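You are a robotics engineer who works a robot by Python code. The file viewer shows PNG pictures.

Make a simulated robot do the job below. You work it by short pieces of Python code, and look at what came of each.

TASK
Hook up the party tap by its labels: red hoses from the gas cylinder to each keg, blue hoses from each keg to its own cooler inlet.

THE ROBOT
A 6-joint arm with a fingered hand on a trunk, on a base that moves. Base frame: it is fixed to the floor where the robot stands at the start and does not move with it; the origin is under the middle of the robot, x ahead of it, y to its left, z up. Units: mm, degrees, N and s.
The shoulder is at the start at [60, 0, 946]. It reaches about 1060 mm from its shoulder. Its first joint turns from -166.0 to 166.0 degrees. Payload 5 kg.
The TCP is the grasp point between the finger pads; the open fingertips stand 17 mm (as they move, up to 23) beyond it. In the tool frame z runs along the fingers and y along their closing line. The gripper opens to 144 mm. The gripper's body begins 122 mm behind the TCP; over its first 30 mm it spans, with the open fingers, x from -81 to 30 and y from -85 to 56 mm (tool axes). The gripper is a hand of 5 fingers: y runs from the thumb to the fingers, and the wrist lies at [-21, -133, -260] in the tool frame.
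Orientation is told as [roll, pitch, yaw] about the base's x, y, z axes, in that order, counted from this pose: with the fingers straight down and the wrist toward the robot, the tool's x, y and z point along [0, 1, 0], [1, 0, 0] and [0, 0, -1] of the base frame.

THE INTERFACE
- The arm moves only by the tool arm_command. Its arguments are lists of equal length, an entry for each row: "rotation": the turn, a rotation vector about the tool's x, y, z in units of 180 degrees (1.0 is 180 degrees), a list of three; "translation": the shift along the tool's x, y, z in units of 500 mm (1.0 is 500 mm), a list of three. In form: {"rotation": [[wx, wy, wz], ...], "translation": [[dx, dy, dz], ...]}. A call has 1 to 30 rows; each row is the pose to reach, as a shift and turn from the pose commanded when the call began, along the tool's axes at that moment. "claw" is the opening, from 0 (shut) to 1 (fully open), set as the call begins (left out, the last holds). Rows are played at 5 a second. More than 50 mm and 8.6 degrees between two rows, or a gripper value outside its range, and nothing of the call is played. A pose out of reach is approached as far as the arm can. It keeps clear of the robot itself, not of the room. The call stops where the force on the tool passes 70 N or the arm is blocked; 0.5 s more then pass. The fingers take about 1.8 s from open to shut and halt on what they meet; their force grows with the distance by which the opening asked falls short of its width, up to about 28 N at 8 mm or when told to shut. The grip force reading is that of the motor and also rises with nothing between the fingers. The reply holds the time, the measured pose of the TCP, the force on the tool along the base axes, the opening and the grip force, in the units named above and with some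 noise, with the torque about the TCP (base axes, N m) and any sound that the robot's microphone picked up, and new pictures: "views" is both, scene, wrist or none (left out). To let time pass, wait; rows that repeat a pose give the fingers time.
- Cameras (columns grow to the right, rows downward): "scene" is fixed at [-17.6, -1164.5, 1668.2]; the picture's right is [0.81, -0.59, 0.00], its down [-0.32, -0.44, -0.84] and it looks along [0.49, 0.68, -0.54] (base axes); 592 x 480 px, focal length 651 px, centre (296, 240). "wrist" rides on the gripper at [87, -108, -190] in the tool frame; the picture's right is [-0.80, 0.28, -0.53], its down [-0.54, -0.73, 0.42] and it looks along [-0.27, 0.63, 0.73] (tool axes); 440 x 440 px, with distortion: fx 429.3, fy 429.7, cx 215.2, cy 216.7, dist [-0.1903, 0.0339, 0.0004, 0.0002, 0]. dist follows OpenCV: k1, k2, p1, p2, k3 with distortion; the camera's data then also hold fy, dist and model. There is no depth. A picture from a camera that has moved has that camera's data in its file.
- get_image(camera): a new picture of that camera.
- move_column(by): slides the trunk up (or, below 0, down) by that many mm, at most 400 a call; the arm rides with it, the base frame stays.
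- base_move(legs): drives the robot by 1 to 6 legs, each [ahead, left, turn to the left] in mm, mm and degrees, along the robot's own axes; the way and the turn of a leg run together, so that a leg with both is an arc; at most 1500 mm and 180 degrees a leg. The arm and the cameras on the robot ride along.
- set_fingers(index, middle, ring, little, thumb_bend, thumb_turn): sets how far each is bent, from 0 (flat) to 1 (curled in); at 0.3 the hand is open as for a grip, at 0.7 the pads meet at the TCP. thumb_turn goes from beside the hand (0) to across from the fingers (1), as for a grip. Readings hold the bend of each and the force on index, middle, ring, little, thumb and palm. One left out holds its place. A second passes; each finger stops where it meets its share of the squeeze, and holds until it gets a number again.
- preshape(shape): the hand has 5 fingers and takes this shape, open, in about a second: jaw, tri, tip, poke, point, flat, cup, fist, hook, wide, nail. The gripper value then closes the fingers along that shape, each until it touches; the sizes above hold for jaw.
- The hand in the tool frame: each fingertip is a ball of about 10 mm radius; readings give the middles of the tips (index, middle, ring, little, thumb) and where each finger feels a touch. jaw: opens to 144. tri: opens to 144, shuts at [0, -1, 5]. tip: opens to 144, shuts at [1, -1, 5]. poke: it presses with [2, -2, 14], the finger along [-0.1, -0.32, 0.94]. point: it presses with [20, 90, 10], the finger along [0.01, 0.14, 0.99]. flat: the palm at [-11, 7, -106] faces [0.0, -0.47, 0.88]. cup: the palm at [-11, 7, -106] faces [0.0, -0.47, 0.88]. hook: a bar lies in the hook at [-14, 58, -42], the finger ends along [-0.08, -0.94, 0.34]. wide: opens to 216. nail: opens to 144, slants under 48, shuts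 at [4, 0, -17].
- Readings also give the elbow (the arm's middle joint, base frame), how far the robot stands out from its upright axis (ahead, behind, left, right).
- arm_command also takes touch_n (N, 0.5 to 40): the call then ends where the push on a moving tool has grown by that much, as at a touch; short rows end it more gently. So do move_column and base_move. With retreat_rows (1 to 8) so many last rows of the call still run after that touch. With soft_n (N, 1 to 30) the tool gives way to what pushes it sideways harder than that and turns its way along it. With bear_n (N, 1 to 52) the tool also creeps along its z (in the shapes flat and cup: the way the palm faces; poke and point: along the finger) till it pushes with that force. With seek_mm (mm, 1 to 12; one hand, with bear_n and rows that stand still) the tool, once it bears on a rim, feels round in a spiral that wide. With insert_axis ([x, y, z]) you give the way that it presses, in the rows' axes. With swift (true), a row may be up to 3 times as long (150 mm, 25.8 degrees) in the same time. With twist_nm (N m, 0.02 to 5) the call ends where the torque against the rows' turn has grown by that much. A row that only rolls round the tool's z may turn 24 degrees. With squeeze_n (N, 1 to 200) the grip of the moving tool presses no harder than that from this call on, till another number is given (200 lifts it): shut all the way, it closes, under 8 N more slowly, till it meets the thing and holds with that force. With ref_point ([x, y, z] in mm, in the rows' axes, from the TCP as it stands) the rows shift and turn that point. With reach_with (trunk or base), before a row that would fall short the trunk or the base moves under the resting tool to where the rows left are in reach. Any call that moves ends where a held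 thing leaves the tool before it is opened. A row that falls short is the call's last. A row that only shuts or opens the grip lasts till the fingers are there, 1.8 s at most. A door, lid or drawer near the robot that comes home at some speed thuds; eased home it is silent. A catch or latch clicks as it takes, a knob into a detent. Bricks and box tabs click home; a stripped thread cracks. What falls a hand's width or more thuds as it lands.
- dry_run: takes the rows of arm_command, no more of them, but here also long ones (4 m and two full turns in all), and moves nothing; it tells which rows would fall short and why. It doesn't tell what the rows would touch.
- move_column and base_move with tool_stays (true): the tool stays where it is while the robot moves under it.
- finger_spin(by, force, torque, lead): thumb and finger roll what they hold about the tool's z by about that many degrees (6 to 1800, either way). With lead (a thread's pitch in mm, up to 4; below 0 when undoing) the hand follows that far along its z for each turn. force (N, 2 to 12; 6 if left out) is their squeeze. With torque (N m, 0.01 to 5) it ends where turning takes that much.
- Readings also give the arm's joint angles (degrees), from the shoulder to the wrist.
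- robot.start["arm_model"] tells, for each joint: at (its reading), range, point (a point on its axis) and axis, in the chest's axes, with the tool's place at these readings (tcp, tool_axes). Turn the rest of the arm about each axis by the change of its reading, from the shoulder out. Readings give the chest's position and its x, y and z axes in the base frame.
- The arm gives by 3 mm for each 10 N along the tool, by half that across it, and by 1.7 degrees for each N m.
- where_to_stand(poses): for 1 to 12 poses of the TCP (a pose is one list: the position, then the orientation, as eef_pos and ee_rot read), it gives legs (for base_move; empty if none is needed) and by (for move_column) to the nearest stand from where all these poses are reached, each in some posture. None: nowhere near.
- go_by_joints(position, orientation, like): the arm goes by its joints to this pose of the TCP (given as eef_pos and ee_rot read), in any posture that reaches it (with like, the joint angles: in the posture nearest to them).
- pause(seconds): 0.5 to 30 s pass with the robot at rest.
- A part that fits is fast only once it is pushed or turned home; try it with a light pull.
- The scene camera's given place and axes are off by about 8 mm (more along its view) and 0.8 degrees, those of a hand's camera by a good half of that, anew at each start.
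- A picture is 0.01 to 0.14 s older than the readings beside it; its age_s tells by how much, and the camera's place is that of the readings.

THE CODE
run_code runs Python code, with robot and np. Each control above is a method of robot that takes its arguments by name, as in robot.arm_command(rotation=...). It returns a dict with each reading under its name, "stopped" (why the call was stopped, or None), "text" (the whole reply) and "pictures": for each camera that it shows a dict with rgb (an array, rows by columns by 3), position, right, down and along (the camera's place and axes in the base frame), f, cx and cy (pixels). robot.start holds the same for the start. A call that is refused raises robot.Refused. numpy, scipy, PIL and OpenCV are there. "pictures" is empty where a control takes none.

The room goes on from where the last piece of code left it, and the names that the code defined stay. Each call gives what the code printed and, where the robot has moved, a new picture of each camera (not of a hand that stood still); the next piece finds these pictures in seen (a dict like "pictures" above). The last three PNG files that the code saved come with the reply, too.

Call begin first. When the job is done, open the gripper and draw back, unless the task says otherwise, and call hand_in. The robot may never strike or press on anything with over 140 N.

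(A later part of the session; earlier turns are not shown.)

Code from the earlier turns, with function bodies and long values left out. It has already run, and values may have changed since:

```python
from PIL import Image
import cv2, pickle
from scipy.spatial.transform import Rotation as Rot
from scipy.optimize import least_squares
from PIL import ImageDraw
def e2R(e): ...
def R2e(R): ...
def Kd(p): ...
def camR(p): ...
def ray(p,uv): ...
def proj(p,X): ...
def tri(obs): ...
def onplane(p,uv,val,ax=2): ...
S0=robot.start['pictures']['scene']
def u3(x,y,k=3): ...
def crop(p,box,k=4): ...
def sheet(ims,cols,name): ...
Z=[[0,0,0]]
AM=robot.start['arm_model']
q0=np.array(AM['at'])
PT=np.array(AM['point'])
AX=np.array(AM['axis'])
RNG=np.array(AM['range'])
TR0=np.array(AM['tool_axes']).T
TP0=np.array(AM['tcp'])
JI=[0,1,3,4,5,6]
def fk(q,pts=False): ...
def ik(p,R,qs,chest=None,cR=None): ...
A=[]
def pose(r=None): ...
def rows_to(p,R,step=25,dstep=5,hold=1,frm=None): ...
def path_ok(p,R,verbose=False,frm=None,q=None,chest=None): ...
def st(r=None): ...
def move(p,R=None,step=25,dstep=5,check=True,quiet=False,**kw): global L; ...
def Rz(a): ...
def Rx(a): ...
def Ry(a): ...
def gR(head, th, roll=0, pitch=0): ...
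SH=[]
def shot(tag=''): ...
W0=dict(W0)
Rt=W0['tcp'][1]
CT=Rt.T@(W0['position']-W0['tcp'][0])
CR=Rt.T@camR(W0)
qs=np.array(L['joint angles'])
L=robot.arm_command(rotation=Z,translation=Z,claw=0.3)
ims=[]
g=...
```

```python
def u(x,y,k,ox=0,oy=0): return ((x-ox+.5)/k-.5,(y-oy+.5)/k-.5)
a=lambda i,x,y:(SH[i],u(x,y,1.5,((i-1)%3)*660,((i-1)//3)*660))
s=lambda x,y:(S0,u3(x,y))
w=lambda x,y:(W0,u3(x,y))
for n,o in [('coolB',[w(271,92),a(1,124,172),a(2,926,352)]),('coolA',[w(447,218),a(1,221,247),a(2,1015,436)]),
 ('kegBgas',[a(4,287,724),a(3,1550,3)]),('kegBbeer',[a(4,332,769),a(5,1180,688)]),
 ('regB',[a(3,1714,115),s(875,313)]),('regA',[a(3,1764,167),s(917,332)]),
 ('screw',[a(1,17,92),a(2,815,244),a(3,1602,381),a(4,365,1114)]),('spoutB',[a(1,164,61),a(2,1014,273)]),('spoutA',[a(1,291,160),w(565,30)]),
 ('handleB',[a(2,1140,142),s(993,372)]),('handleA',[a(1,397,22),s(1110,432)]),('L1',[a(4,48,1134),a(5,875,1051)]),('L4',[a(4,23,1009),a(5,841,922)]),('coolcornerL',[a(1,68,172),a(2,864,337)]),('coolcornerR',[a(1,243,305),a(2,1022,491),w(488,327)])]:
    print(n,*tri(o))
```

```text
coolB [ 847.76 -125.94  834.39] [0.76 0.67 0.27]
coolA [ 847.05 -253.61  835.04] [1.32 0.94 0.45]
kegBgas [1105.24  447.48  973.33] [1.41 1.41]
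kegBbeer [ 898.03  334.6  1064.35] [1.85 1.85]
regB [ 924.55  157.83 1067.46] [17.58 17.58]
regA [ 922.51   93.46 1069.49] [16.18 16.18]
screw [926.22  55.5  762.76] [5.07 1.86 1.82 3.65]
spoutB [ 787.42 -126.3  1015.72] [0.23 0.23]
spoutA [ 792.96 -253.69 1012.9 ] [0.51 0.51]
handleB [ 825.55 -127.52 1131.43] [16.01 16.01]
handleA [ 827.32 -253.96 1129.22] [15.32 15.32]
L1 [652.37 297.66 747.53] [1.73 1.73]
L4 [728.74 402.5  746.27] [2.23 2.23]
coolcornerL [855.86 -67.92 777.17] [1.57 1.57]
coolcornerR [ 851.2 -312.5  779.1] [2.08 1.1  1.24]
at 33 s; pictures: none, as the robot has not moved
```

```python
def hand_sph(g=20):
    S=[(1,g,5,10),(3,g+16,-13,11),(8,g+30,-38,12),(14,55,-85,16),(0,-g,4,10),(0,-g-16,-16,12),(0,-g-30,-50,15),(0,-50,-100,28),(0,-55,-140,30),
       (-13,40,-32,12),(-37,40,-38,12),(-60,38,-45,12),(-13,5,-38,11),(-36,5,-50,11),(-57,5,-58,11),(-66,45,-92,16),(-40,50,-90,16),(-12,52,-90,16),
       (-60,5,-125,22),(5,10,-125,24),(-55,-35,-155,26),(-21,-55,-170,42),(-21,-95,-208,48),(-21,-133,-260,62),(87,-108,-190,30),(50,-100,-200,22)]
    return np.array(S,float)
def dbox(P,lo,hi):
    d=np.maximum(np.array(lo)-P,P-np.array(hi));return np.linalg.norm(np.maximum(d,0),axis=1)+np.minimum(d.max(1),0)
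def dcyl(P,c,r,z1):
    d=np.c_[np.linalg.norm(P[:,:2]-c,axis=1)-r,P[:,2]-z1];return np.linalg.norm(np.maximum(d,0),axis=1)+np.minimum(d.max(1),0)
def dcap(P,a,b,r):
    a=np.array(a,float);b=np.array(b,float);t=np.clip((P-a)@(b-a)/((b-a)@(b-a)),0,1);return np.linalg.norm(P-a-t[:,None]*(b-a),axis=1)-r
TZ=755
OB={'table':lambda P:dbox(P,(455,-780,700),(1250,540,TZ)),'cooler':lambda P:dbox(P,(848,-314,700),(1160,-66,1095)),
 'tapB':lambda P:np.minimum(dcap(P,(788,-126,1015),(820,-126,1055),12),dcap(P,(820,-126,1055),(820,-126,1150),13)),
 'tapA':lambda P:np.minimum(dcap(P,(788,-254,1015),(820,-254,1055),12),dcap(P,(820,-254,1055),(820,-254,1150),13)),
 'kegB':lambda P:dcyl(P,(925,360),122,1030),'cplB':lambda P:dbox(P,(898,308,1000),(960,412,1110)),
 'kegA':lambda P:dcyl(P,(895,-495),122,1040),'cplA':lambda P:dbox(P,(868,-548,1000),(930,-442,1120)),
 'cyl':lambda P:dcyl(P,(985,125),60,1180),'reg':lambda P:dbox(P,(905,65,1050),(980,185,1190))}
def clear(p,R,q=None,g=20,chest=None,skip=()):
    H=hand_sph(g);P=H[:,:3]@R.T+p;r=H[:,3]
    if q is not None:
        if chest is None: c=np.array(L['chest position']);cR=np.array(L['chest axes']).T
        else: c=np.array(chest);cR=np.eye(3)
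        J=fk(q,True)[2]@cR.T+c
        ex=[J[1]+(J[2]-J[1])*t for t in(.5,1)]+[J[2]+(J[4]-J[2])*t for t in(.25,.5,.75,1)]
        P=np.r_[P,ex];r=np.r_[r,[65]*6]
    out=[]
    for n,f in OB.items():
        if n in skip: continue
        d=f(P)-r;out.append((round(d.min(),1),n,int(d.argmin())))
    return sorted(out)
def plan(ws,q=None,frm=None,chest=None,g=20,skip=(),pr=True):
    p0,Rc=frm or pose();q=np.array(L['joint angles']) if q is None else q;res=[]
    for p,R in ws:
        p=np.array(p,float);rv=Rot.from_matrix(Rc.T@R).as_rotvec()
        n=int(max(1,np.ceil(np.linalg.norm(p-p0)/35),np.ceil(np.degrees(np.linalg.norm(rv))/7)))
        worst=0;jump=0;m5=999;cl=(999,)
        for k in np.arange(1,n+1)/n:
            pp=p0+(p-p0)*k;RR=Rc@Rot.from_rotvec(rv*k).as_matrix()
            q2,e=ik(pp,RR,q,chest);jump=max(jump,np.abs(q2-q).max());q=q2;worst=max(worst,e);m5=min(m5,abs(q[5]))
            cl=min(cl,clear(pp,RR,q,g,chest,skip)[0])
        if pr: print(p,np.round(R2e(R)),'err %.1f jump %.0f m5 %.0f'%(worst,jump,m5),np.round(q),cl)
        res.append((worst,jump,m5,cl,q));p0,Rc=p,R
    return res
def look(T,e,d,uv=(150,150)):
    R=e2R(e) if len(np.shape(e))==1 else e
    v=np.array([(uv[0]-215)/429,(uv[1]-217)/429,1]);v/=np.linalg.norm(v)
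    return np.array(T)-R@(CT+CR@v*d),R
KB=(898,360,1064);RG=(910,125,1085)
ws=[look(KB,(0,-20,0),420),look(KB,(10,-25,-25),380,(200,120)),look(KB,(-10,-15,30),400,(100,200)),look(RG,(0,-25,35),400,(200,120)),look(RG,(0,-20,0),400,(120,160)),look(RG,(15,-30,-25),390,(100,250))]
plan(ws,g=32);
```

```text
[ 691.52  296.77 1112.18] [  0. -20.   0.] err 0.0 jump 10 m5 51 [-33.   8.   0.  85. -55.  51.  39.] (np.float64(115.5), 'kegB', 0)
[ 710.19  388.45 1026.95] [ 10. -25. -25.] err 0.0 jump 14 m5 53 [-46.  25.   0.  78. -85.  69.  80.] (np.float64(54.6), 'kegB', 1)
[ 792.94  240.97 1180.84] [-10. -15.  30.] err 0.0 jump 19 m5 45 [-16.  26.   0.  48. -13.  62. -33.] (np.float64(48.2), 'kegB', 0)
[ 766.67  -27.85 1060.94] [ -0. -25.  35.] err 0.0 jump 9 m5 50 [ 19.  18.   0.  81.  45.  63. -98.] (np.float64(20.1), 'tapB', 15)
[ 731.72   43.7  1144.47] [  0. -20.   0.] err 0.0 jump 20 m5 37 [ -3.   1.   0.  88. -14.  39.  -5.] (np.float64(35.7), 'tapB', 15)
[ 751.7    99.7  1160.28] [ 15. -30. -25.] err 0.0 jump 19 m5 33 [-15.   0.   0.  94. -64.  37.  66.] (np.float64(111.0), 'reg', 1)
at 33 s; pictures: none, as the robot has not moved
```

```python
ws=[look(KB,(0,-20,0),420),look(KB,(10,-25,-25),400,(200,120)),look(KB,(-10,-15,30),430,(100,200)),look(RG,(0,-25,28),470,(200,120)),look(RG,(0,-20,0),440,(120,160)),look(RG,(15,-30,-25),400,(100,250))]
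res=plan(ws,g=32)
assert min(r[3][0] for r in res)>55
ims=[]
for p,R in ws:
    move(p,R,step=30,dstep=5)
    g=shot();ims.append(crop(g,(0,0,440,440),1.5))
sheet(ims,3,'a.png')
```

```text
[ 691.52  296.77 1112.18] [  0. -20.   0.] err 0.0 jump 10 m5 51 [-33.   8.   0.  85. -55.  51.  39.] (np.float64(115.5), 'kegB', 0)
[ 692.71  396.58 1032.28] [ 10. -25. -25.] err 0.0 jump 14 m5 54 [-47.  24.   0.  79. -85.  72.  80.] (np.float64(73.3), 'kegB', 1)
[ 770.88  234.19 1200.02] [-10. -15.  30.] err 0.0 jump 19 m5 46 [-16.  22.   0.  50. -14.  64. -34.] (np.float64(67.6), 'kegB', 0)
[ 686.13  -33.9  1078.99] [ -0. -25.  28.] err 0.0 jump 10 m5 48 [ 21.   2.   0.  99.  47.  57. -95.] (np.float64(78.1), 'tapB', 11)
[ 697.19   44.33 1164.65] [  0. -20.   0.] err 0.0 jump 21 m5 38 [ -3.  -4.   0.  91. -15.  42.  -6.] (np.float64(85.3), 'tapB', 11)
[ 743.43  102.01 1165.42] [ 15. -30. -25.] err 0.0 jump 19 m5 35 [-16.  -1.   0.  94. -64.  38.  65.] (np.float64(119.6), 'reg', 1)
t 35.4 pos [690.5, 300.4, 1112.5] rot [0.2, -19.8, 0.2] F [-0.2, -0.5, -0.1] op 39.7 ff [0.0, 0.0, 0.2, 0.1, 0.1, 0.0] q [-33.6, 7.8, 0.0, 84.5, -55.1, 50.9, 39.2]   []
t 36.9 pos [693.1, 396.6, 1031.1] rot [9.8, -25.0, -24.9] F [-0.2, 0.2, 0.3] op 39.7 ff [0.0, 0.0, 0.0, 0.0, 0.0, 0.0] q [-47.3, 23.6, 0.0, 78.6, -85.2, 71.6, 79.4]   []
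t 39.5 pos [771.3, 231.5, 1202.3] rot [-9.9, -15.1, 30.0] F [-0.1, -0.5, -0.5] op 39.7 ff [0.0, 0.0, 0.0, 0.0, 0.1, 0.0] q [-16.1, 21.9, 0.0, 50.7, -13.5, 63.7, -33.8]   []
t 42.9 pos [684.4, -32.3, 1079.9] rot [-0.1, -25.2, 27.9] F [0.4, -0.5, 0.2] op 39.7 ff [0.0, 0.1, 0.0, 0.0, 0.0, 0.0] q [20.4, 1.4, 0.0, 99.6, 47.4, 56.1, -94.5]   []
t 44.6 pos [698.0, 43.7, 1164.9] rot [-0.3, -19.8, 0.2] F [0.2, 0.1, -0.1] op 39.7 ff [0.0, 0.0, 0.1, 0.1, 0.0, 0.1] q [-3.3, -3.6, 0.0, 90.3, -15.9, 42.5, -5.4]   []
t 46.3 pos [742.9, 103.0, 1164.8] rot [15.0, -29.9, -25.2] F [-0.2, 0.5, -0.5] op 39.7 ff [0.0, 0.0, 0.0, 0.0, 0.0, 0.1] q [-16.1, -0.7, 0.0, 94.6, -64.8, 38.0, 65.7]   []
at 46 s; pictures: scene, wrist, a.png
```

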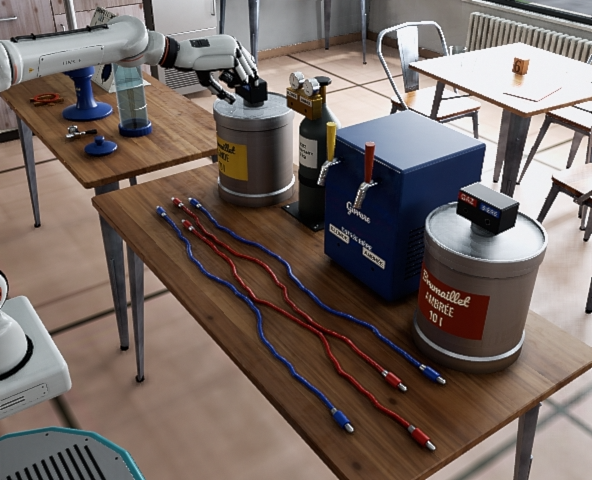

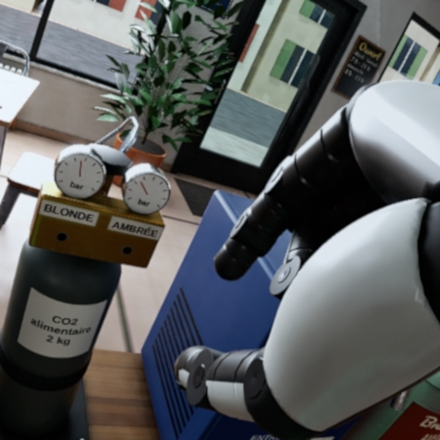

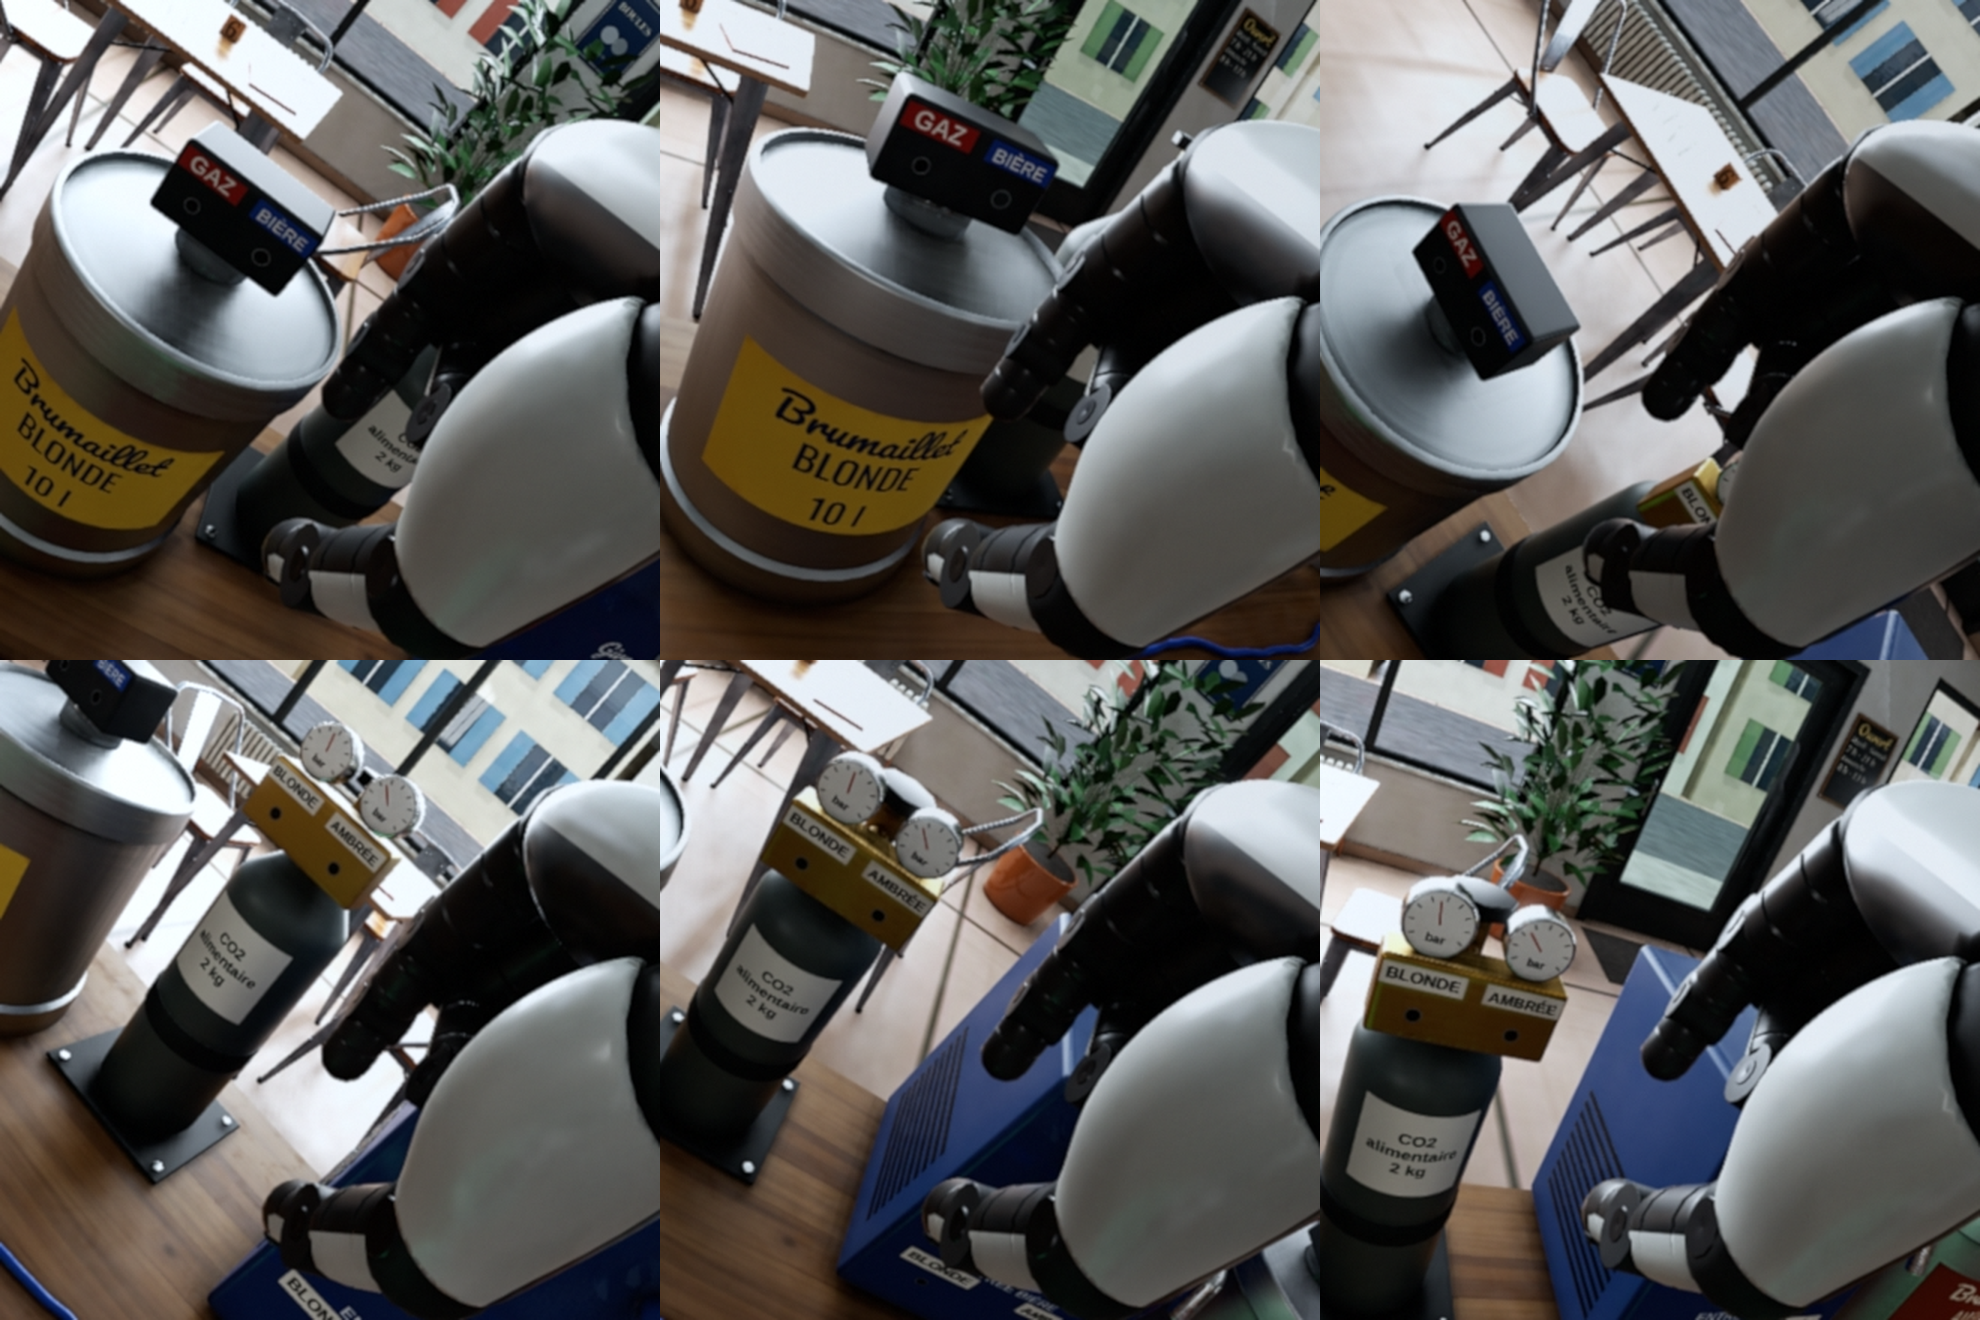

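```python
CO=(848,-190,835);KA=(868,-495,1075)
ws=[((620,0,1150),e2R((0,-20,0))),look(CO,(0,-20,-10),480,(130,170)),look(CO,(5,-30,20),440,(150,130)),look(CO,(0,-15,30),520,(170,130)),((600,-450,1120),e2R((0,-20,10))),look(KA,(0,-22,0),430,(170,120)),look(KA,(10,-25,-25),410,(150,170)),look(KA,(-5,-20,15),440,(100,220))]
res=plan(ws,g=32)
```

```text
[ 620.    0. 1150.] [  0. -20.   0.] err 0.0 jump 18 m5 33 [  4. -17.   0. 105.  -5.  41. -17.] (np.float64(141.9), 'reg', 1)
[ 594.92 -211.76  937.14] [  0. -20. -10.] err 0.0 jump 12 m5 22 [ 32.  -7.   0. 126.  67.  22. -90.] (np.float64(123.6), 'tapB', 1)
[ 658.11 -347.65  831.  ] [  5. -30.  20.] err 0.0 jump 18 m5 32 [  51.   39.    0.   87.   57.   77. -138.] (np.float64(46.6), 'table', 4)
[ 611.88 -385.76  925.3 ] [  0. -15.  30.] err 0.0 jump 7 m5 79 [  52.   34.    0.   71.   28.   89. -124.] (np.float64(71.8), 'table', 4)
[ 600. -450. 1120.] [ -0. -20.  10.] err 0.0 jump 5 m5 88 [ 57.  29.   0.  55.  27.  89. -98.] (np.float64(107.5), 'kegA', 15)
[ 637.37 -558.14 1087.83] [  0. -22.   0.] err 0.0 jump 9 m5 84 [ 59.  48.   0.  30.  27.  84. -86.] (np.float64(115.3), 'kegA', 0)
[ 665.55 -481.38 1105.11] [ 10. -25. -25.] err 0.0 jump 16 m5 48 [ 50.  22.   0.  71.  38.  48. -62.] (np.float64(98.2), 'kegA', 0)
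[ 706.62 -588.04 1208.98] [ -5. -20.  15.] err 98.5 jump 29 m5 58 [ 56.  53.   0.  12.  27.  86. -88.] (np.float64(105.8), 'kegA', 0)
at 46 s; pictures: none, as the robot has not moved
```

```python
ws=[((620,0,1150),e2R((0,-20,0))),look(CO,(0,-18,-5),480,(130,170)),look(CO,(5,-26,20),440,(150,130)),look(CO,(0,-12,25),500,(170,130)),((600,-450,1120),e2R((0,-20,10))),look(KA,(0,-22,0),430,(170,120)),look(KA,(10,-25,-25),410,(150,170)),look(KA,(0,-20,-10),430,(70,200))]
res=plan(ws,g=32)
assert min(r[3][0] for r in res)>55 and max(r[0] for r in res)<1
ims=[]
for i,(p,R) in enumerate(ws):
    move(p,R,step=30,dstep=5)
    if i not in(0,4): g=shot();ims.append(crop(g,(0,0,440,440),1.5))
sheet(ims,3,'a.png')
```

```text
[ 620.    0. 1150.] [  0. -20.   0.] err 0.0 jump 18 m5 33 [  4. -17.   0. 105.  -5.  41. -17.] (np.float64(141.9), 'reg', 1)
[ 601.48 -234.05  945.64] [  0. -18.  -5.] err 0.0 jump 9 m5 31 [ 36.  -2.   0. 119.  57.  32. -89.] (np.float64(117.5), 'tapA', 2)
[ 658.38 -347.55  847.22] [  5. -26.  20.] err 0.0 jump 15 m5 41 [  50.   37.    0.   85.   52.   75. -130.] (np.float64(64.6), 'table', 4)
[ 616.4  -356.33  930.61] [  0. -12.  25.] err 0.0 jump 8 m5 75 [  49.   28.    0.   79.   30.   79. -115.] (np.float64(92.4), 'kegA', 15)
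[ 600. -450. 1120.] [ -0. -20.  10.] err 0.0 jump 5 m5 81 [ 57.  29.   0.  55.  27.  89. -98.] (np.float64(108.8), 'kegA', 15)
[ 637.37 -558.14 1087.83] [  0. -22.   0.] err 0.0 jump 9 m5 84 [ 59.  48.   0.  30.  27.  84. -86.] (np.float64(115.3), 'kegA', 0)
[ 665.55 -481.38 1105.11] [ 10. -25. -25.] err 0.0 jump 16 m5 48 [ 50.  22.   0.  71.  38.  48. -62.] (np.float64(98.2), 'kegA', 0)
[ 682.09 -561.96 1197.66] [  0. -20. -10.] err 35.1 jump 30 m5 56 [ 53.  50.   0.  12.  14.  82. -63.] (np.float64(112.1), 'kegA', 0)
Traceback (most recent call last):
  File "code11", line 4, in <module>
    assert min(r[3][0] for r in res)>55 and max(r[0] for r in res)<1
           ^^^^^^^^^^^^^^^^^^^^^^^^^^^^^^^^^^^^^^^^^^^^^^^^^^^^^^^^^
AssertionError
at 46 s; pictures: none, as the robot has not moved
```

```python
ws[-1]=look(KA,(5,-12,-20),470,(140,90))
res=plan(ws,g=32)
if not(res[-1][0]<1 and res[-1][3][0]>55): ws=ws[:-1]
ims=[]
for i,(p,R) in enumerate(ws):
    move(p,R,step=30,dstep=5)
    if i not in(0,4): g=shot();ims.append(crop(g,(0,0,440,440),1.5))
sheet(ims,3,'a.png')
```

```text
[ 620.    0. 1150.] [  0. -20.   0.] err 0.0 jump 18 m5 33 [  4. -17.   0. 105.  -5.  41. -17.] (np.float64(141.9), 'reg', 1)
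[ 601.48 -234.05  945.64] [  0. -18.  -5.] err 0.0 jump 9 m5 31 [ 36.  -2.   0. 119.  57.  32. -89.] (np.float64(117.5), 'tapA', 2)
[ 658.38 -347.55  847.22] [  5. -26.  20.] err 0.0 jump 15 m5 41 [  50.   37.    0.   85.   52.   75. -130.] (np.float64(64.6), 'table', 4)
[ 616.4  -356.33  930.61] [  0. -12.  25.] err 0.0 jump 8 m5 75 [  49.   28.    0.   79.   30.   79. -115.] (np.float64(92.4), 'kegA', 15)
[ 600. -450. 1120.] [ -0. -20.  10.] err 0.0 jump 5 m5 81 [ 57.  29.   0.  55.  27.  89. -98.] (np.float64(108.8), 'kegA', 15)
[ 637.37 -558.14 1087.83] [  0. -22.   0.] err 0.0 jump 9 m5 84 [ 59.  48.   0.  30.  27.  84. -86.] (np.float64(115.3), 'kegA', 0)
[ 665.55 -481.38 1105.11] [ 10. -25. -25.] err 0.0 jump 16 m5 48 [ 50.  22.   0.  71.  38.  48. -62.] (np.float64(98.2), 'kegA', 0)
[ 583.81 -512.13 1133.03] [  5. -12. -20.] err 0.0 jump 10 m5 56 [ 56.  28.   0.  51.  12.  76. -61.] (np.float64(122.8), 'kegA', 0)
t 48.7 pos [620.7, -0.4, 1145.8] rot [0.3, -20.3, 0.1] F [1.3, -0.2, -0.8] op 39.7 ff [0.1, 0.0, 0.0, 0.0, 0.0, 0.0] q [4.0, -16.6, 0.0, 105.3, -3.5, 39.7, -17.8]   []
t 52.1 pos [602.4, -235.3, 948.8] rot [-0.1, -18.1, -4.9] F [0.3, 0.4, -0.4] op 39.7 ff [0.0, 0.0, 0.0, 0.0, 0.0, 0.1] q [35.6, -2.3, 0.0, 118.5, 55.9, 32.1, -88.3]   []
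t 54.5 pos [657.3, -347.7, 846.7] rot [5.0, -25.9, 19.8] F [-0.1, -0.1, -0.5] op 39.7 ff [0.0, 0.0, 0.0, 0.0, 0.0, 0.1] q [49.9, 36.6, 0.0, 85.5, 52.5, 74.9, -130.5]   []
t 56.0 pos [616.9, -357.3, 930.1] rot [0.1, -12.0, 24.9] F [0.2, -0.1, -0.4] op 39.7 ff [0.0, 0.0, 0.0, 0.0, 0.0, 0.0] q [48.7, 27.8, 0.0, 79.0, 29.4, 79.1, -115.1]   []
t 58.0 pos [602.2, -449.3, 1119.8] rot [0.3, -19.8, 10.1] F [0.5, 0.0, -0.1] op 39.7 ff [0.0, 0.0, 0.1, 0.0, 0.0, 0.1] q [56.6, 28.7, 0.0, 55.1, 26.9, 88.6, -97.4]   []
t 59.4 pos [634.2, -556.9, 1090.4] rot [0.0, -22.1, 0.3] F [0.4, -1.1, 0.4] op 39.7 ff [0.0, 0.0, 0.1, 0.1, 0.1, 0.0] q [58.6, 46.2, 0.0, 32.4, 27.1, 83.6, -87.0]   []
t 60.9 pos [666.6, -482.2, 1104.1] rot [9.8, -25.4, -25.1] F [0.3, -0.4, -0.3] op 39.7 ff [0.0, 0.1, 0.1, 0.1, 0.0, 0.0] q [50.0, 21.4, 0.0, 71.9, 38.2, 46.3, -61.7]   []
t 62.3 pos [583.2, -512.4, 1134.0] rot [5.0, -11.9, -20.5] F [0.5, -0.3, -0.1] op 39.7 ff [0.0, 0.0, 0.0, 0.0, 0.0, 0.1] q [55.5, 27.3, 0.0, 51.7, 12.0, 75.2, -59.7]   []
at 62 s; pictures: scene, wrist, a.png
```

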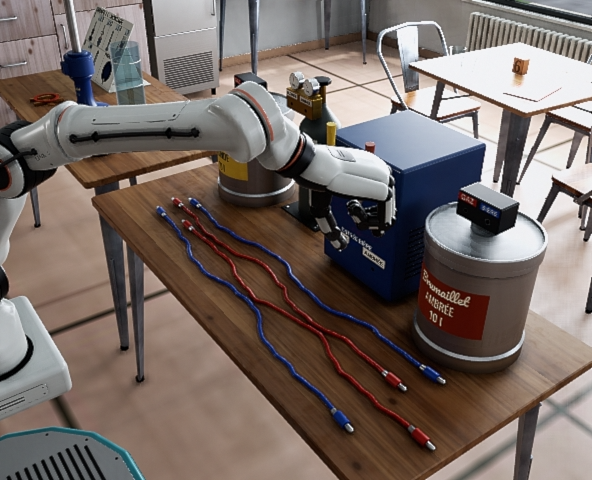

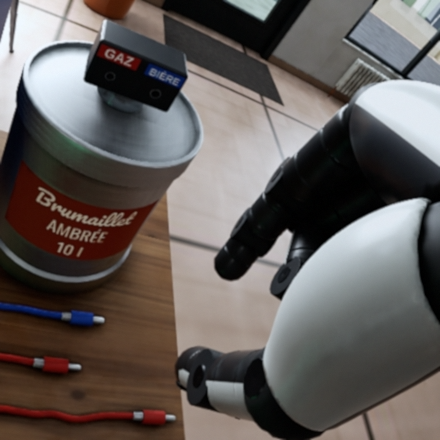

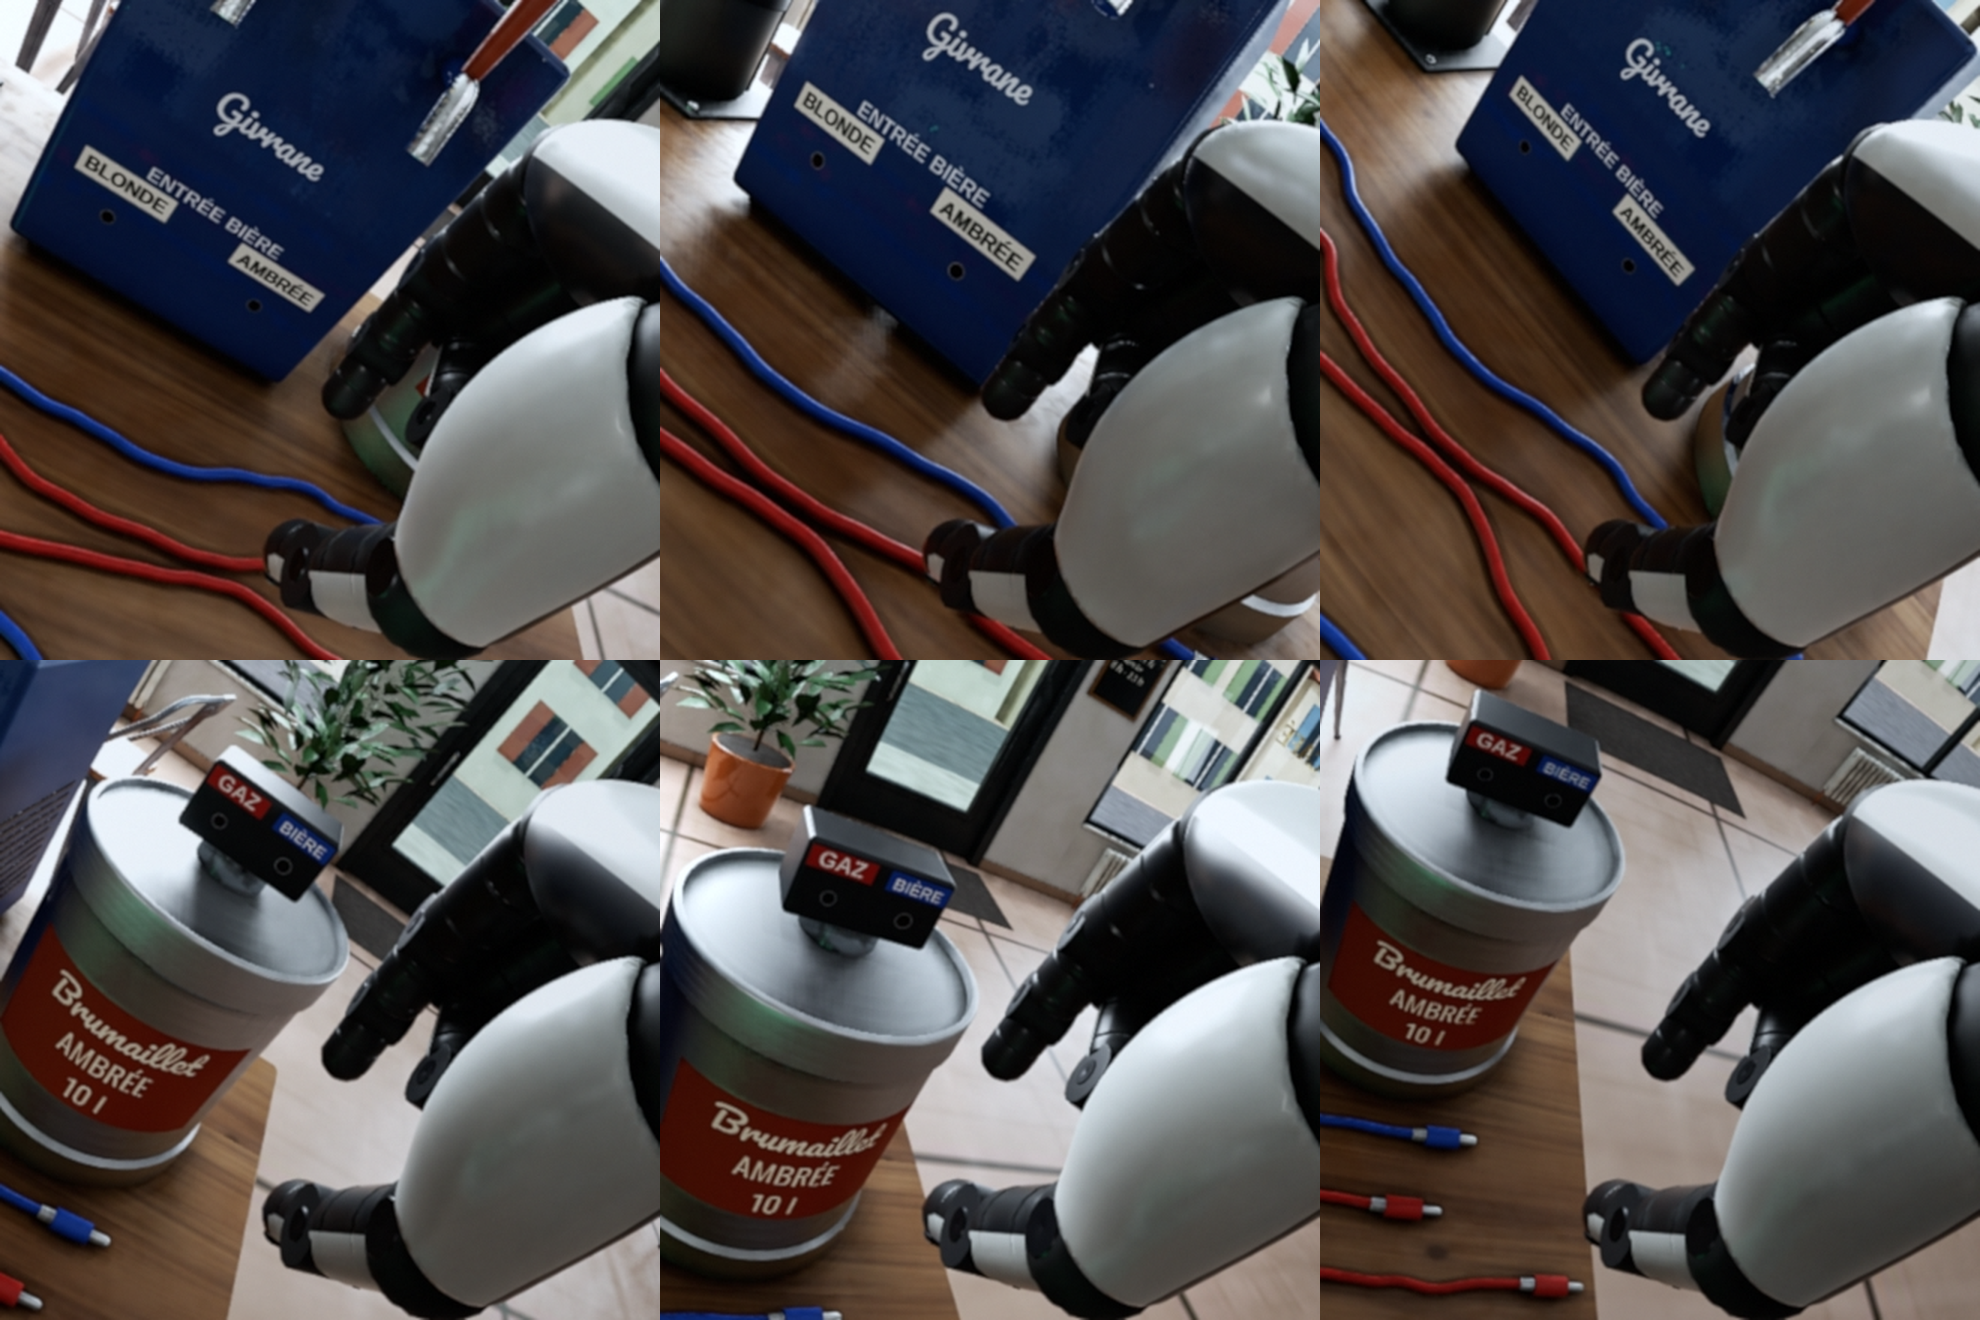

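```python
for g in SH:
    p,R=g['tcp'];q=np.array(g['L']['joint angles']);c=np.array(g['L']['chest position']);cR=np.array(g['L']['chest axes']).T
    a_,b_=fk(q)
    print(R.T@(g['position']-p),np.degrees(Rot.from_matrix(R.T@camR(g)@CR.T).as_rotvec()),cR@a_+c-p,np.degrees(Rot.from_matrix(cR@b_@R.T).as_rotvec()),c)
HM=np.full((440,440),255,np.uint8)
cv2.fillPoly(HM,[np.array([(440,70),(350,78),(335,110),(290,150),(205,250),(210,285),(255,290),(250,340),(168,340),(168,400),(260,440),(440,440)])],0)
sift=cv2.SIFT_create(contrastThreshold=0.02)
def feats(g):
    im=cv2.resize(cv2.cvtColor(g['rgb'],cv2.COLOR_RGB2GRAY),None,fx=2,fy=2,interpolation=cv2.INTER_CUBIC)
    k,d=sift.detectAndCompute(im,cv2.resize(HM,None,fx=2,fy=2))
    uv=(np.array([x.pt for x in k])+.5-.25)/2-.5
    d=np.sqrt(d/(d.sum(1,keepdims=True)+1e-9))
    K,D=Kd(g);n=cv2.undistortPoints(uv[:,None].astype(float),K,D)[:,0];v=np.c_[n,np.ones(len(n))]@camR(g).T
    return uv,d,v/np.linalg.norm(v,axis=1,keepdims=True)
FT=[feats(g) for g in SH];print([len(f[0]) for f in FT])
```

```text
[  87.57 -108.3  -190.85] [-0.01 -0.    0.  ] [-1.38 -0.06  1.16] [0.07 0.02 0.06] [ -1.4  -1.6 945.8]
[  90.51 -106.95 -190.98] [ 0.01 -0.22  0.01] [-1.27  0.59  1.69] [-0.08  0.09 -0.03] [ -1.2  -1.5 945.8]
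[  88.71 -107.94 -189.75] [-0.06 -0.21  0.18] [-1.77  0.65  0.88] [ 0.09  0.02 -0.02] [ -1.2  -1.1 945.8]
[  88.07 -108.5  -189.1 ] [ 0.05 -0.12  0.09] [-0.51  0.38 -0.04] [-0.    0.06 -0.02] [ -0.1  -0.8 945.8]
[  88.8  -108.58 -188.97] [-0.02 -0.29  0.03] [-0.55 -0.04  0.08] [-0.16 -0.1   0.01] [ -0.1  -0.4 945.8]
[  88.1  -107.51 -190.25] [-0.01 -0.13  0.04] [-0.39  0.24  0.22] [-0.04  0.07  0.01] [  0.1   0.4 945.9]
[  87.25 -108.41 -190.39] [-0.14 -0.29  0.1 ] [-0.85 -0.49  1.66] [-0.14 -0.19  0.02] [  0.3   0.5 945.9]
[  86.91 -107.41 -190.67] [-0.06 -0.2  -0.06] [-0.77 -0.1   1.12] [-0.01  0.    0.02] [  0.3   0.8 945.9]
[  88.17 -108.16 -190.63] [-0.14 -0.21  0.07] [0.82 0.67 0.34] [-0.05 -0.15 -0.14] [  2.4   1.9 945.5]
[  87.53 -108.7  -189.01] [-0.02 -0.17  0.  ] [ 0.76 -0.03 -0.79] [-0.12  0.03 -0.04] [  1.    0.3 945.4]
[  89.69 -108.92 -189.12] [ 0.   -0.1   0.19] [ 0.37  2.39 -1.04] [ 0.03 -0.03 -0.16] [  1.    0.6 945.4]
[  86.81 -108.62 -189.73] [-0.08 -0.15  0.04] [ 0.79  0.48 -0.48] [-0.09 -0.1  -0.01] [  1.1   0.7 945.4]
[  87.3  -106.7  -189.58] [ 0.1  -0.02  0.03] [ 0.28  0.37 -0.61] [0.01 0.1  0.06] [  0.8  -0.  945.4]
[  87.25 -107.93 -189.48] [ 0.01 -0.12 -0.02] [0.42 1.36 0.91] [-0.13 -0.02  0.16] [  0.9   0.1 945.7]
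[  88.26 -108.53 -190.17] [-0.01 -0.11  0.01] [0.1  1.64 1.53] [-0.16  0.08  0.16] [  0.9   0.2 945.7]
[  87.4  -108.45 -188.88] [-0.09 -0.25  0.07] [ 0.68  1.58 -0.18] [ 0.02  0.02 -0.04] [  0.8  -0.2 945.7]
[  87.52 -107.8  -189.95] [-0.04 -0.28  0.08] [0.12 1.7  0.44] [-0.08  0.07 -0.11] [  0.8   0.1 945.7]
[  87.32 -108.01 -189.3 ] [-0.02 -0.19  0.1 ] [0.45 1.49 0.19] [-0.03  0.    0.05] [  0.7  -0.  945.7]
[657, 763, 772, 815, 693, 613, 1190, 898, 727, 974, 1272, 1452, 638, 717, 639, 1053, 930, 570]
at 62 s; pictures: none, as the robot has not moved
```

```python
CT=np.mean([g['tcp'][1].T@(g['position']-g['tcp'][0]) for g in SH],0)
CR=Rot.from_matrix([g['tcp'][1].T@camR(g) for g in SH]).mean().as_matrix();print(CT,CR)
M=[]
for i in range(len(SH)):
  for j in range(i+1,len(SH)):
    ui,di,vi=FT[i];uj,dj,vj=FT[j]
    b=SH[j]['position']-SH[i]['position'];bl=np.linalg.norm(b);b=b/bl
    D=np.sqrt(np.maximum(2-2*di@dj.T,0))
    o=np.argsort(D,1)[:,:2];back=D.argmin(0)
    for k in range(len(ui)):
        m=o[k,0]
        if D[k,m]<0.72*D[k,o[k,1]] and back[m]==k:
            n=np.cross(b,vi[k]);n/=np.linalg.norm(n)
            if abs(n@vj[m])<0.02: M.append((i,j,*ui[k],*uj[m]))
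M=np.unique(np.array(M),axis=0);print(len(M))
K_,D_=Kd(SH[0])
def nrm(uv):
    n=cv2.undistortPointsIter(np.array(uv,float).reshape(-1,1,2),K_,D_,None,None,(3,50,1e-9))[:,0];v=np.c_[n,np.ones(len(n))];return v/np.linalg.norm(v,axis=1,keepdims=True)
I=M[:,0].astype(int);J=M[:,1].astype(int);V1=nrm(M[:,2:4]);V2=nrm(M[:,4:6])
PC=np.array([g['position'] for g in SH]);RC=np.array([camR(g) for g in SH])
def epi(x,per=False):
    dR=Rot.from_rotvec(x[:3]).as_matrix();P=PC+RC@x[3:6];R=RC@dR
    if per:
        y=x[6:].reshape(-1,6);R=Rot.from_rotvec(y[:,:3]).as_matrix()@R;P=P+y[:,3:]
    a=np.einsum('nij,nj->ni',R[I],V1);b=np.einsum('nij,nj->ni',R[J],V2);t=P[J]-P[I];t/=np.linalg.norm(t,axis=1,keepdims=True)
    e=np.einsum('ni,ni->n',np.cross(t,a),b)/np.sqrt((np.cross(t,a)**2).sum(1)+(np.cross(t,b)**2).sum(1))*429
    return e
s=least_squares(epi,np.zeros(6),loss='cauchy',f_scale=0.4,x_scale=[.01]*3+[5]*3)
e=epi(s.x);print(np.degrees(s.x[:3]),s.x[3:],np.median(abs(epi(np.zeros(6)))),np.median(abs(e)),(abs(e)<1).mean())
cov=np.linalg.inv(s.jac.T@s.jac)*0.3**2;print(np.degrees(np.sqrt(np.diag(cov))[:3]),np.sqrt(np.diag(cov))[3:])
for i in range(len(SH)):
    for j in range(i+1,len(SH)):
        m=(I==i)&(J==j)
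        if m.sum()>25: print(i,j,m.sum(),round(np.median(e[m]),2),round(np.median(abs(e[m]-np.median(e[m]))),2),end=' | ')
XC=s.x
```

```text
[  87.95 -108.08 -189.82] [[-0.8  -0.54 -0.27]
 [ 0.28 -0.73  0.63]
 [-0.53  0.42  0.73]]
3046
[-0.18 -0.07  0.37] [-2.65  1.54 13.06] 0.82811232865457 0.343171566430021 0.8693368351936966
[0.02 0.01 0.01] [0.19 0.28 0.18]
0 1 98 0.22 0.14 | 0 2 29 -0.21 0.15 | 0 12 38 -0.12 0.11 | 0 13 30 0.05 0.17 | 0 14 37 -0.02 0.18 | 0 15 37 -0.37 0.17 | 0 16 50 -0.5 0.12 | 0 17 54 -0.8 0.1 | 1 2 44 0.39 0.11 | 1 12 57 0.57 0.17 | 1 13 37 0.29 0.25 | 1 14 53 -0.17 0.21 | 1 16 43 -0.3 0.17 | 2 3 30 0.38 0.12 | 2 9 77 0.64 0.71 | 2 10 33 1.1 0.34 | 2 12 29 -0.91 0.13 | 3 4 84 0.1 0.14 | 3 9 50 -0.09 0.15 | 3 10 52 0.6 0.13 | 4 5 97 -0.21 0.12 | 4 6 84 -0.11 0.18 | 4 8 27 0.83 0.33 | 5 6 117 0.24 0.09 | 5 7 36 -0.13 0.21 | 6 7 89 -0.07 0.15 | 6 8 51 1.88 0.23 | 6 10 33 -0.31 0.31 | 6 11 33 -0.13 0.23 | 7 11 32 -0.65 0.11 | 8 10 30 -1.17 0.17 | 9 10 50 0.38 0.12 | 9 11 27 -0.29 0.17 | 10 11 174 -0.31 0.19 | 12 13 118 0.22 0.15 | 12 14 152 0.12 0.11 | 13 14 165 0.27 0.06 | 15 16 158 -0.01 0.24 | 15 17 115 0.37 0.15 | 16 17 144 -0.76 0.15 |
at 62 s; pictures: none, as the robot has not moved
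```

```python
def nrm2(uv,k):
    K=K_.copy();K[0,0]*=1+k[0];K[1,1]*=1+k[0];K[0,2]+=k[1];K[1,2]+=k[2];D=D_.copy();D[0]+=k[3]
    n=cv2.undistortPointsIter(np.array(uv,float).reshape(-1,1,2),K,D,None,None,(3,20,1e-12))[:,0];v=np.c_[n,np.ones(len(n))];return v/np.linalg.norm(v,axis=1,keepdims=True)
good=abs(epi(XC))<3
def run(PC,RC,intr,per,sr=0.1,sp=0.6):
    Ig,Jg=I[good],J[good];Mg=M[good]
    cache={}
    def f(x):
        k=x[6:10]*intr
        key=tuple(k)
        if key not in cache: cache[key]=(nrm2(Mg[:,2:4],k),nrm2(Mg[:,4:6],k))
        V1,V2=cache[key]
        dR=Rot.from_rotvec(x[:3]).as_matrix();P=PC+RC@x[3:6];R=RC@dR;pr=[x[6:10]*(1-intr+1e-3)]
        if per:
            y=x[10:].reshape(-1,6);R=Rot.from_rotvec(y[:,:3]).as_matrix()@R;P=P+y[:,3:];pr+=[(y[:,:3]/np.radians(sr)).ravel(),(y[:,3:]/sp).ravel()]
        a=np.einsum('nij,nj->ni',R[Ig],V1);b=np.einsum('nij,nj->ni',R[Jg],V2);t=P[Jg]-P[Ig];t/=np.linalg.norm(t,axis=1,keepdims=True)
        e=np.einsum('ni,ni->n',np.cross(t,a),b)/np.sqrt((np.cross(t,a)**2).sum(1)+(np.cross(t,b)**2).sum(1))*429/0.25
        e=np.sign(e)*np.sqrt(2*np.log1p(e*e/2))
        return np.concatenate([e]+pr)
    x0=np.r_[XC,np.zeros(4+(6*len(PC) if per else 0))]
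    s=least_squares(f,x0,x_scale=np.r_[[.01]*3+[5]*3+[.01,3,3,.02],([.002]*3+[1]*3)*(len(PC) if per else 0)],max_nfev=30)
    sd=np.sqrt(np.diag(np.linalg.inv(s.jac.T@s.jac)))
    print('cost',round(s.cost),'rot',np.degrees(s.x[:3]),np.degrees(sd[:3]),'t',s.x[3:6],sd[3:6],'k',np.round(s.x[6:10],4).tolist(),'med',np.median(abs(s.fun[:good.sum()]))*.25)
    if per: y=s.x[10:].reshape(-1,6);print(' per-view sd',np.degrees(y[:,:3].std(0)),y[:,3:].std(0))
    return s.x
x1=run(PC,RC,0,False);x2=run(PC,RC,1,False);x3=run(PC,RC,0,True);x4=run(PC,RC,1,True)
PC2=np.array([g['tcp'][0]+g['tcp'][1]@CT for g in SH]);RC2=np.array([g['tcp'][1]@CR for g in SH])
x5=run(PC2,RC2,0,False);x6=run(PC2,RC2,0,True)
```

```text
cost 2786 rot [-0.17 -0.06  0.37] [0.01 0.01 0.01] t [-2.69  1.66 13.2 ] [0.13 0.19 0.12] k [0.0, 0.0, 0.0, 0.0] med 0.28046181201995607
cost 2688 rot [ 0.21 -0.07  0.35] [0.07 0.06 0.01] t [-2.45  1.29  8.4 ] [0.13 0.2  0.28] k [0.011, -0.0134, -2.7979, -0.0109] med 0.2611515140358378
cost 1265 rot [-0.07 -0.21  0.35] [0.06 0.06 0.04] t [-2.83  4.35 12.99] [0.64 0.8  0.87] k [-0.0, -0.0, 0.0, -0.0] med 0.12434060111191789
 per-view sd [0.04 0.06 0.06] [0.39 0.3  0.29]
cost 1263 rot [ 0.01 -0.17  0.36] [0.12 0.12 0.04] t [-2.81  4.45 12.21] [0.81 0.93 1.02] k [0.0033, 0.8085, -0.9298, 0.0007] med 0.12363314631788747
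 per-view sd [0.05 0.06 0.06] [0.4  0.33 0.31]
cost 2388 rot [ 0.08 -0.28  0.28] [0.01 0.01 0.01] t [-2.44  3.02 11.68] [0.1  0.16 0.1 ] k [0.0, 0.0, 0.0, 0.0] med 0.23941905675683336
cost 1268 rot [-0.05 -0.26  0.31] [0.06 0.06 0.04] t [-2.22  3.45 11.99] [0.64 0.8  0.87] k [-0.0, 0.0, 0.0, -0.0] med 0.1215665631542363
 per-view sd [0.06 0.06 0.06] [0.32 0.37 0.4 ]
at 62 s; pictures: none, as the robot has not moved
```

```python
PCm=(PC+PC2)/2;RCm=np.array([Rot.from_matrix([a,b]).mean().as_matrix() for a,b in zip(RC,RC2)])
x7=run(PCm,RCm,0,True,0.07,0.45)
dR=Rot.from_rotvec(x7[:3]).as_matrix();dT=x7[3:6]
CT2=CT+CR@dT;CR2=CR@dR;print(CT2,CR2)
def setcam(g,P,R):
    h=dict(g);h['position']=np.array(P);h['right'],h['down'],h['along']=R.T;return h
y=x7[10:].reshape(-1,6)
CAL=[setcam(g,PCm[i]+RCm[i]@dT+y[i,3:],Rot.from_rotvec(y[i,:3]).as_matrix()@RCm[i]@dR) for i,g in enumerate(SH)]
TC=setcam(SH[0],CT2,CR2)   # camera in the tool frame
TC0=setcam(SH[0],CT,CR)
g=SH[-1];im=crop(g,(140,200,340,420),5);d=ImageDraw.Draw(im)
for cam,col in((TC,'lime'),(TC0,'red')):
  for f in (g['L']['fingertips'][0],g['L']['fingertips'][4]):
    uv=proj(cam,f);r=10*429/np.linalg.norm(f-cam['position'])*5;x,yy=(uv[0]+.5-140)*5,(uv[1]+.5-200)*5
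    d.ellipse((x-r,yy-r,x+r,yy+r),outline=col)
im.save('a.png')
def b(i,x,y,base): return (CAL[i],u(x,y,1.5,((i-base)%3)*660,((i-base)//3)*660))
OBS={'coolB':[(0,u3(271,92)),(1,u(124,172,1.5)),(2,u(926,352,1.5,660)),(12,u(107,216,1.5)),(13,u(817,160,1.5,660)),(14,u(1525,147,1.5,1320))],
'coolA':[(0,u3(447,218)),(1,u(221,247,1.5)),(12,u(254,305,1.5)),(13,u(956,271,1.5,660)),(14,u(1628,266,1.5,1320))],
'kegBgas':[(4,u(287,724,1.5,0,660)),(6,u(192,206,1.5)),(7,u(921,165,1.5,660)),(8,u(1439,265,1.5,1320))],
'kegBbeer':[(4,u(332,769,1.5,0,660)),(5,u(1180,688,1.5,660,660)),(6,u(261,257,1.5)),(7,u(1000,199,1.5,660)),(8,u(1478,337,1.5,1320)),(9,u(96,696,1.5,0,660))],
'regB':[(3,u(1714,115,1.5,1320)),(9,u(275,813,1.5,0,660)),(10,u(801,863,1.5,660,660)),(11,u(1412,1015,1.5,1320,660))],
'regA':[(3,u(1764,167,1.5,1320)),(9,u(333,869,1.5,0,660)),(10,u(878,916,1.5,660,660)),(11,u(1511,1036,1.5,1320,660))],
'kegAgas':[(0,u3(996,136)),(15,u(219,821,1.5,0,660)),(16,u(828,898,1.5,660,660)),(17,u(1485,774,1.5,1320,660))],
'kegAbeer':[(0,u3(1069,199)),(15,u(283,866,1.5,0,660)),(16,u(903,921,1.5,660,660)),(17,u(1553,801,1.5,1320,660))]}
SK={};ims=[]
for n,o in OBS.items():
    X,e=tri([(CAL[i],uv) for i,uv in o]);SK[n]=X;print(n,X,e)
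    row=[]
    for i,uv in o:
        c=proj(CAL[i],X);x0,y0=int(c[0])-12,int(c[1])-12
        im=crop(CAL[i],(x0,y0,x0+24,y0+24),8).point(lambda v:int(255*(v/255)**.55));d=ImageDraw.Draw(im)
        ring=proj(CAL[i],[X+7*np.array([0,np.cos(t),np.sin(t)]) for t in np.linspace(0,6.283,13)])
        for r_ in ring: px=(r_+.5-[x0,y0])*8;d.ellipse((*(px-1),*(px+1)),fill='lime')
        row.append(im)
    ims+=row+[Image.new('RGB',(192,192))]*(6-len(row))
sheet(ims,6,'b.png')
```

```text
cost 1269 rot [-0.06 -0.23  0.34] [0.05 0.05 0.03] t [-2.73  3.81 12.57] [0.52 0.65 0.69] k [-0.0, -0.0, -0.0, 0.0] med 0.12198551121082252
 per-view sd [0.04 0.05 0.05] [0.24 0.22 0.21]
[  84.7  -103.75 -177.56] [[-0.8  -0.54 -0.26]
 [ 0.28 -0.73  0.62]
 [-0.53  0.43  0.73]]
coolB [ 866.44 -125.42  809.12] [0.19 0.31 0.37 0.44 0.32 0.5 ]
coolA [ 865.16 -255.77  808.78] [0.09 0.9  0.39 0.33 0.47]
kegBgas [ 896.89  386.39 1055.69] [0.39 0.57 0.32 0.14]
kegBbeer [ 892.19  332.3  1055.78] [0.63 0.33 0.1  0.88 0.46 0.98]
regB [ 924.8   159.08 1075.75] [0.06 0.13 0.06 0.12]
regA [ 924.38   96.3  1075.34] [0.63 0.36 0.17 0.14]
kegAgas [ 894.01 -468.19 1055.64] [0.21 0.04 0.2  0.19]
kegAbeer [ 893.12 -521.88 1056.19] [0.31 0.05 0.24 0.22]
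at 62 s; pictures: a.png, b.png
```

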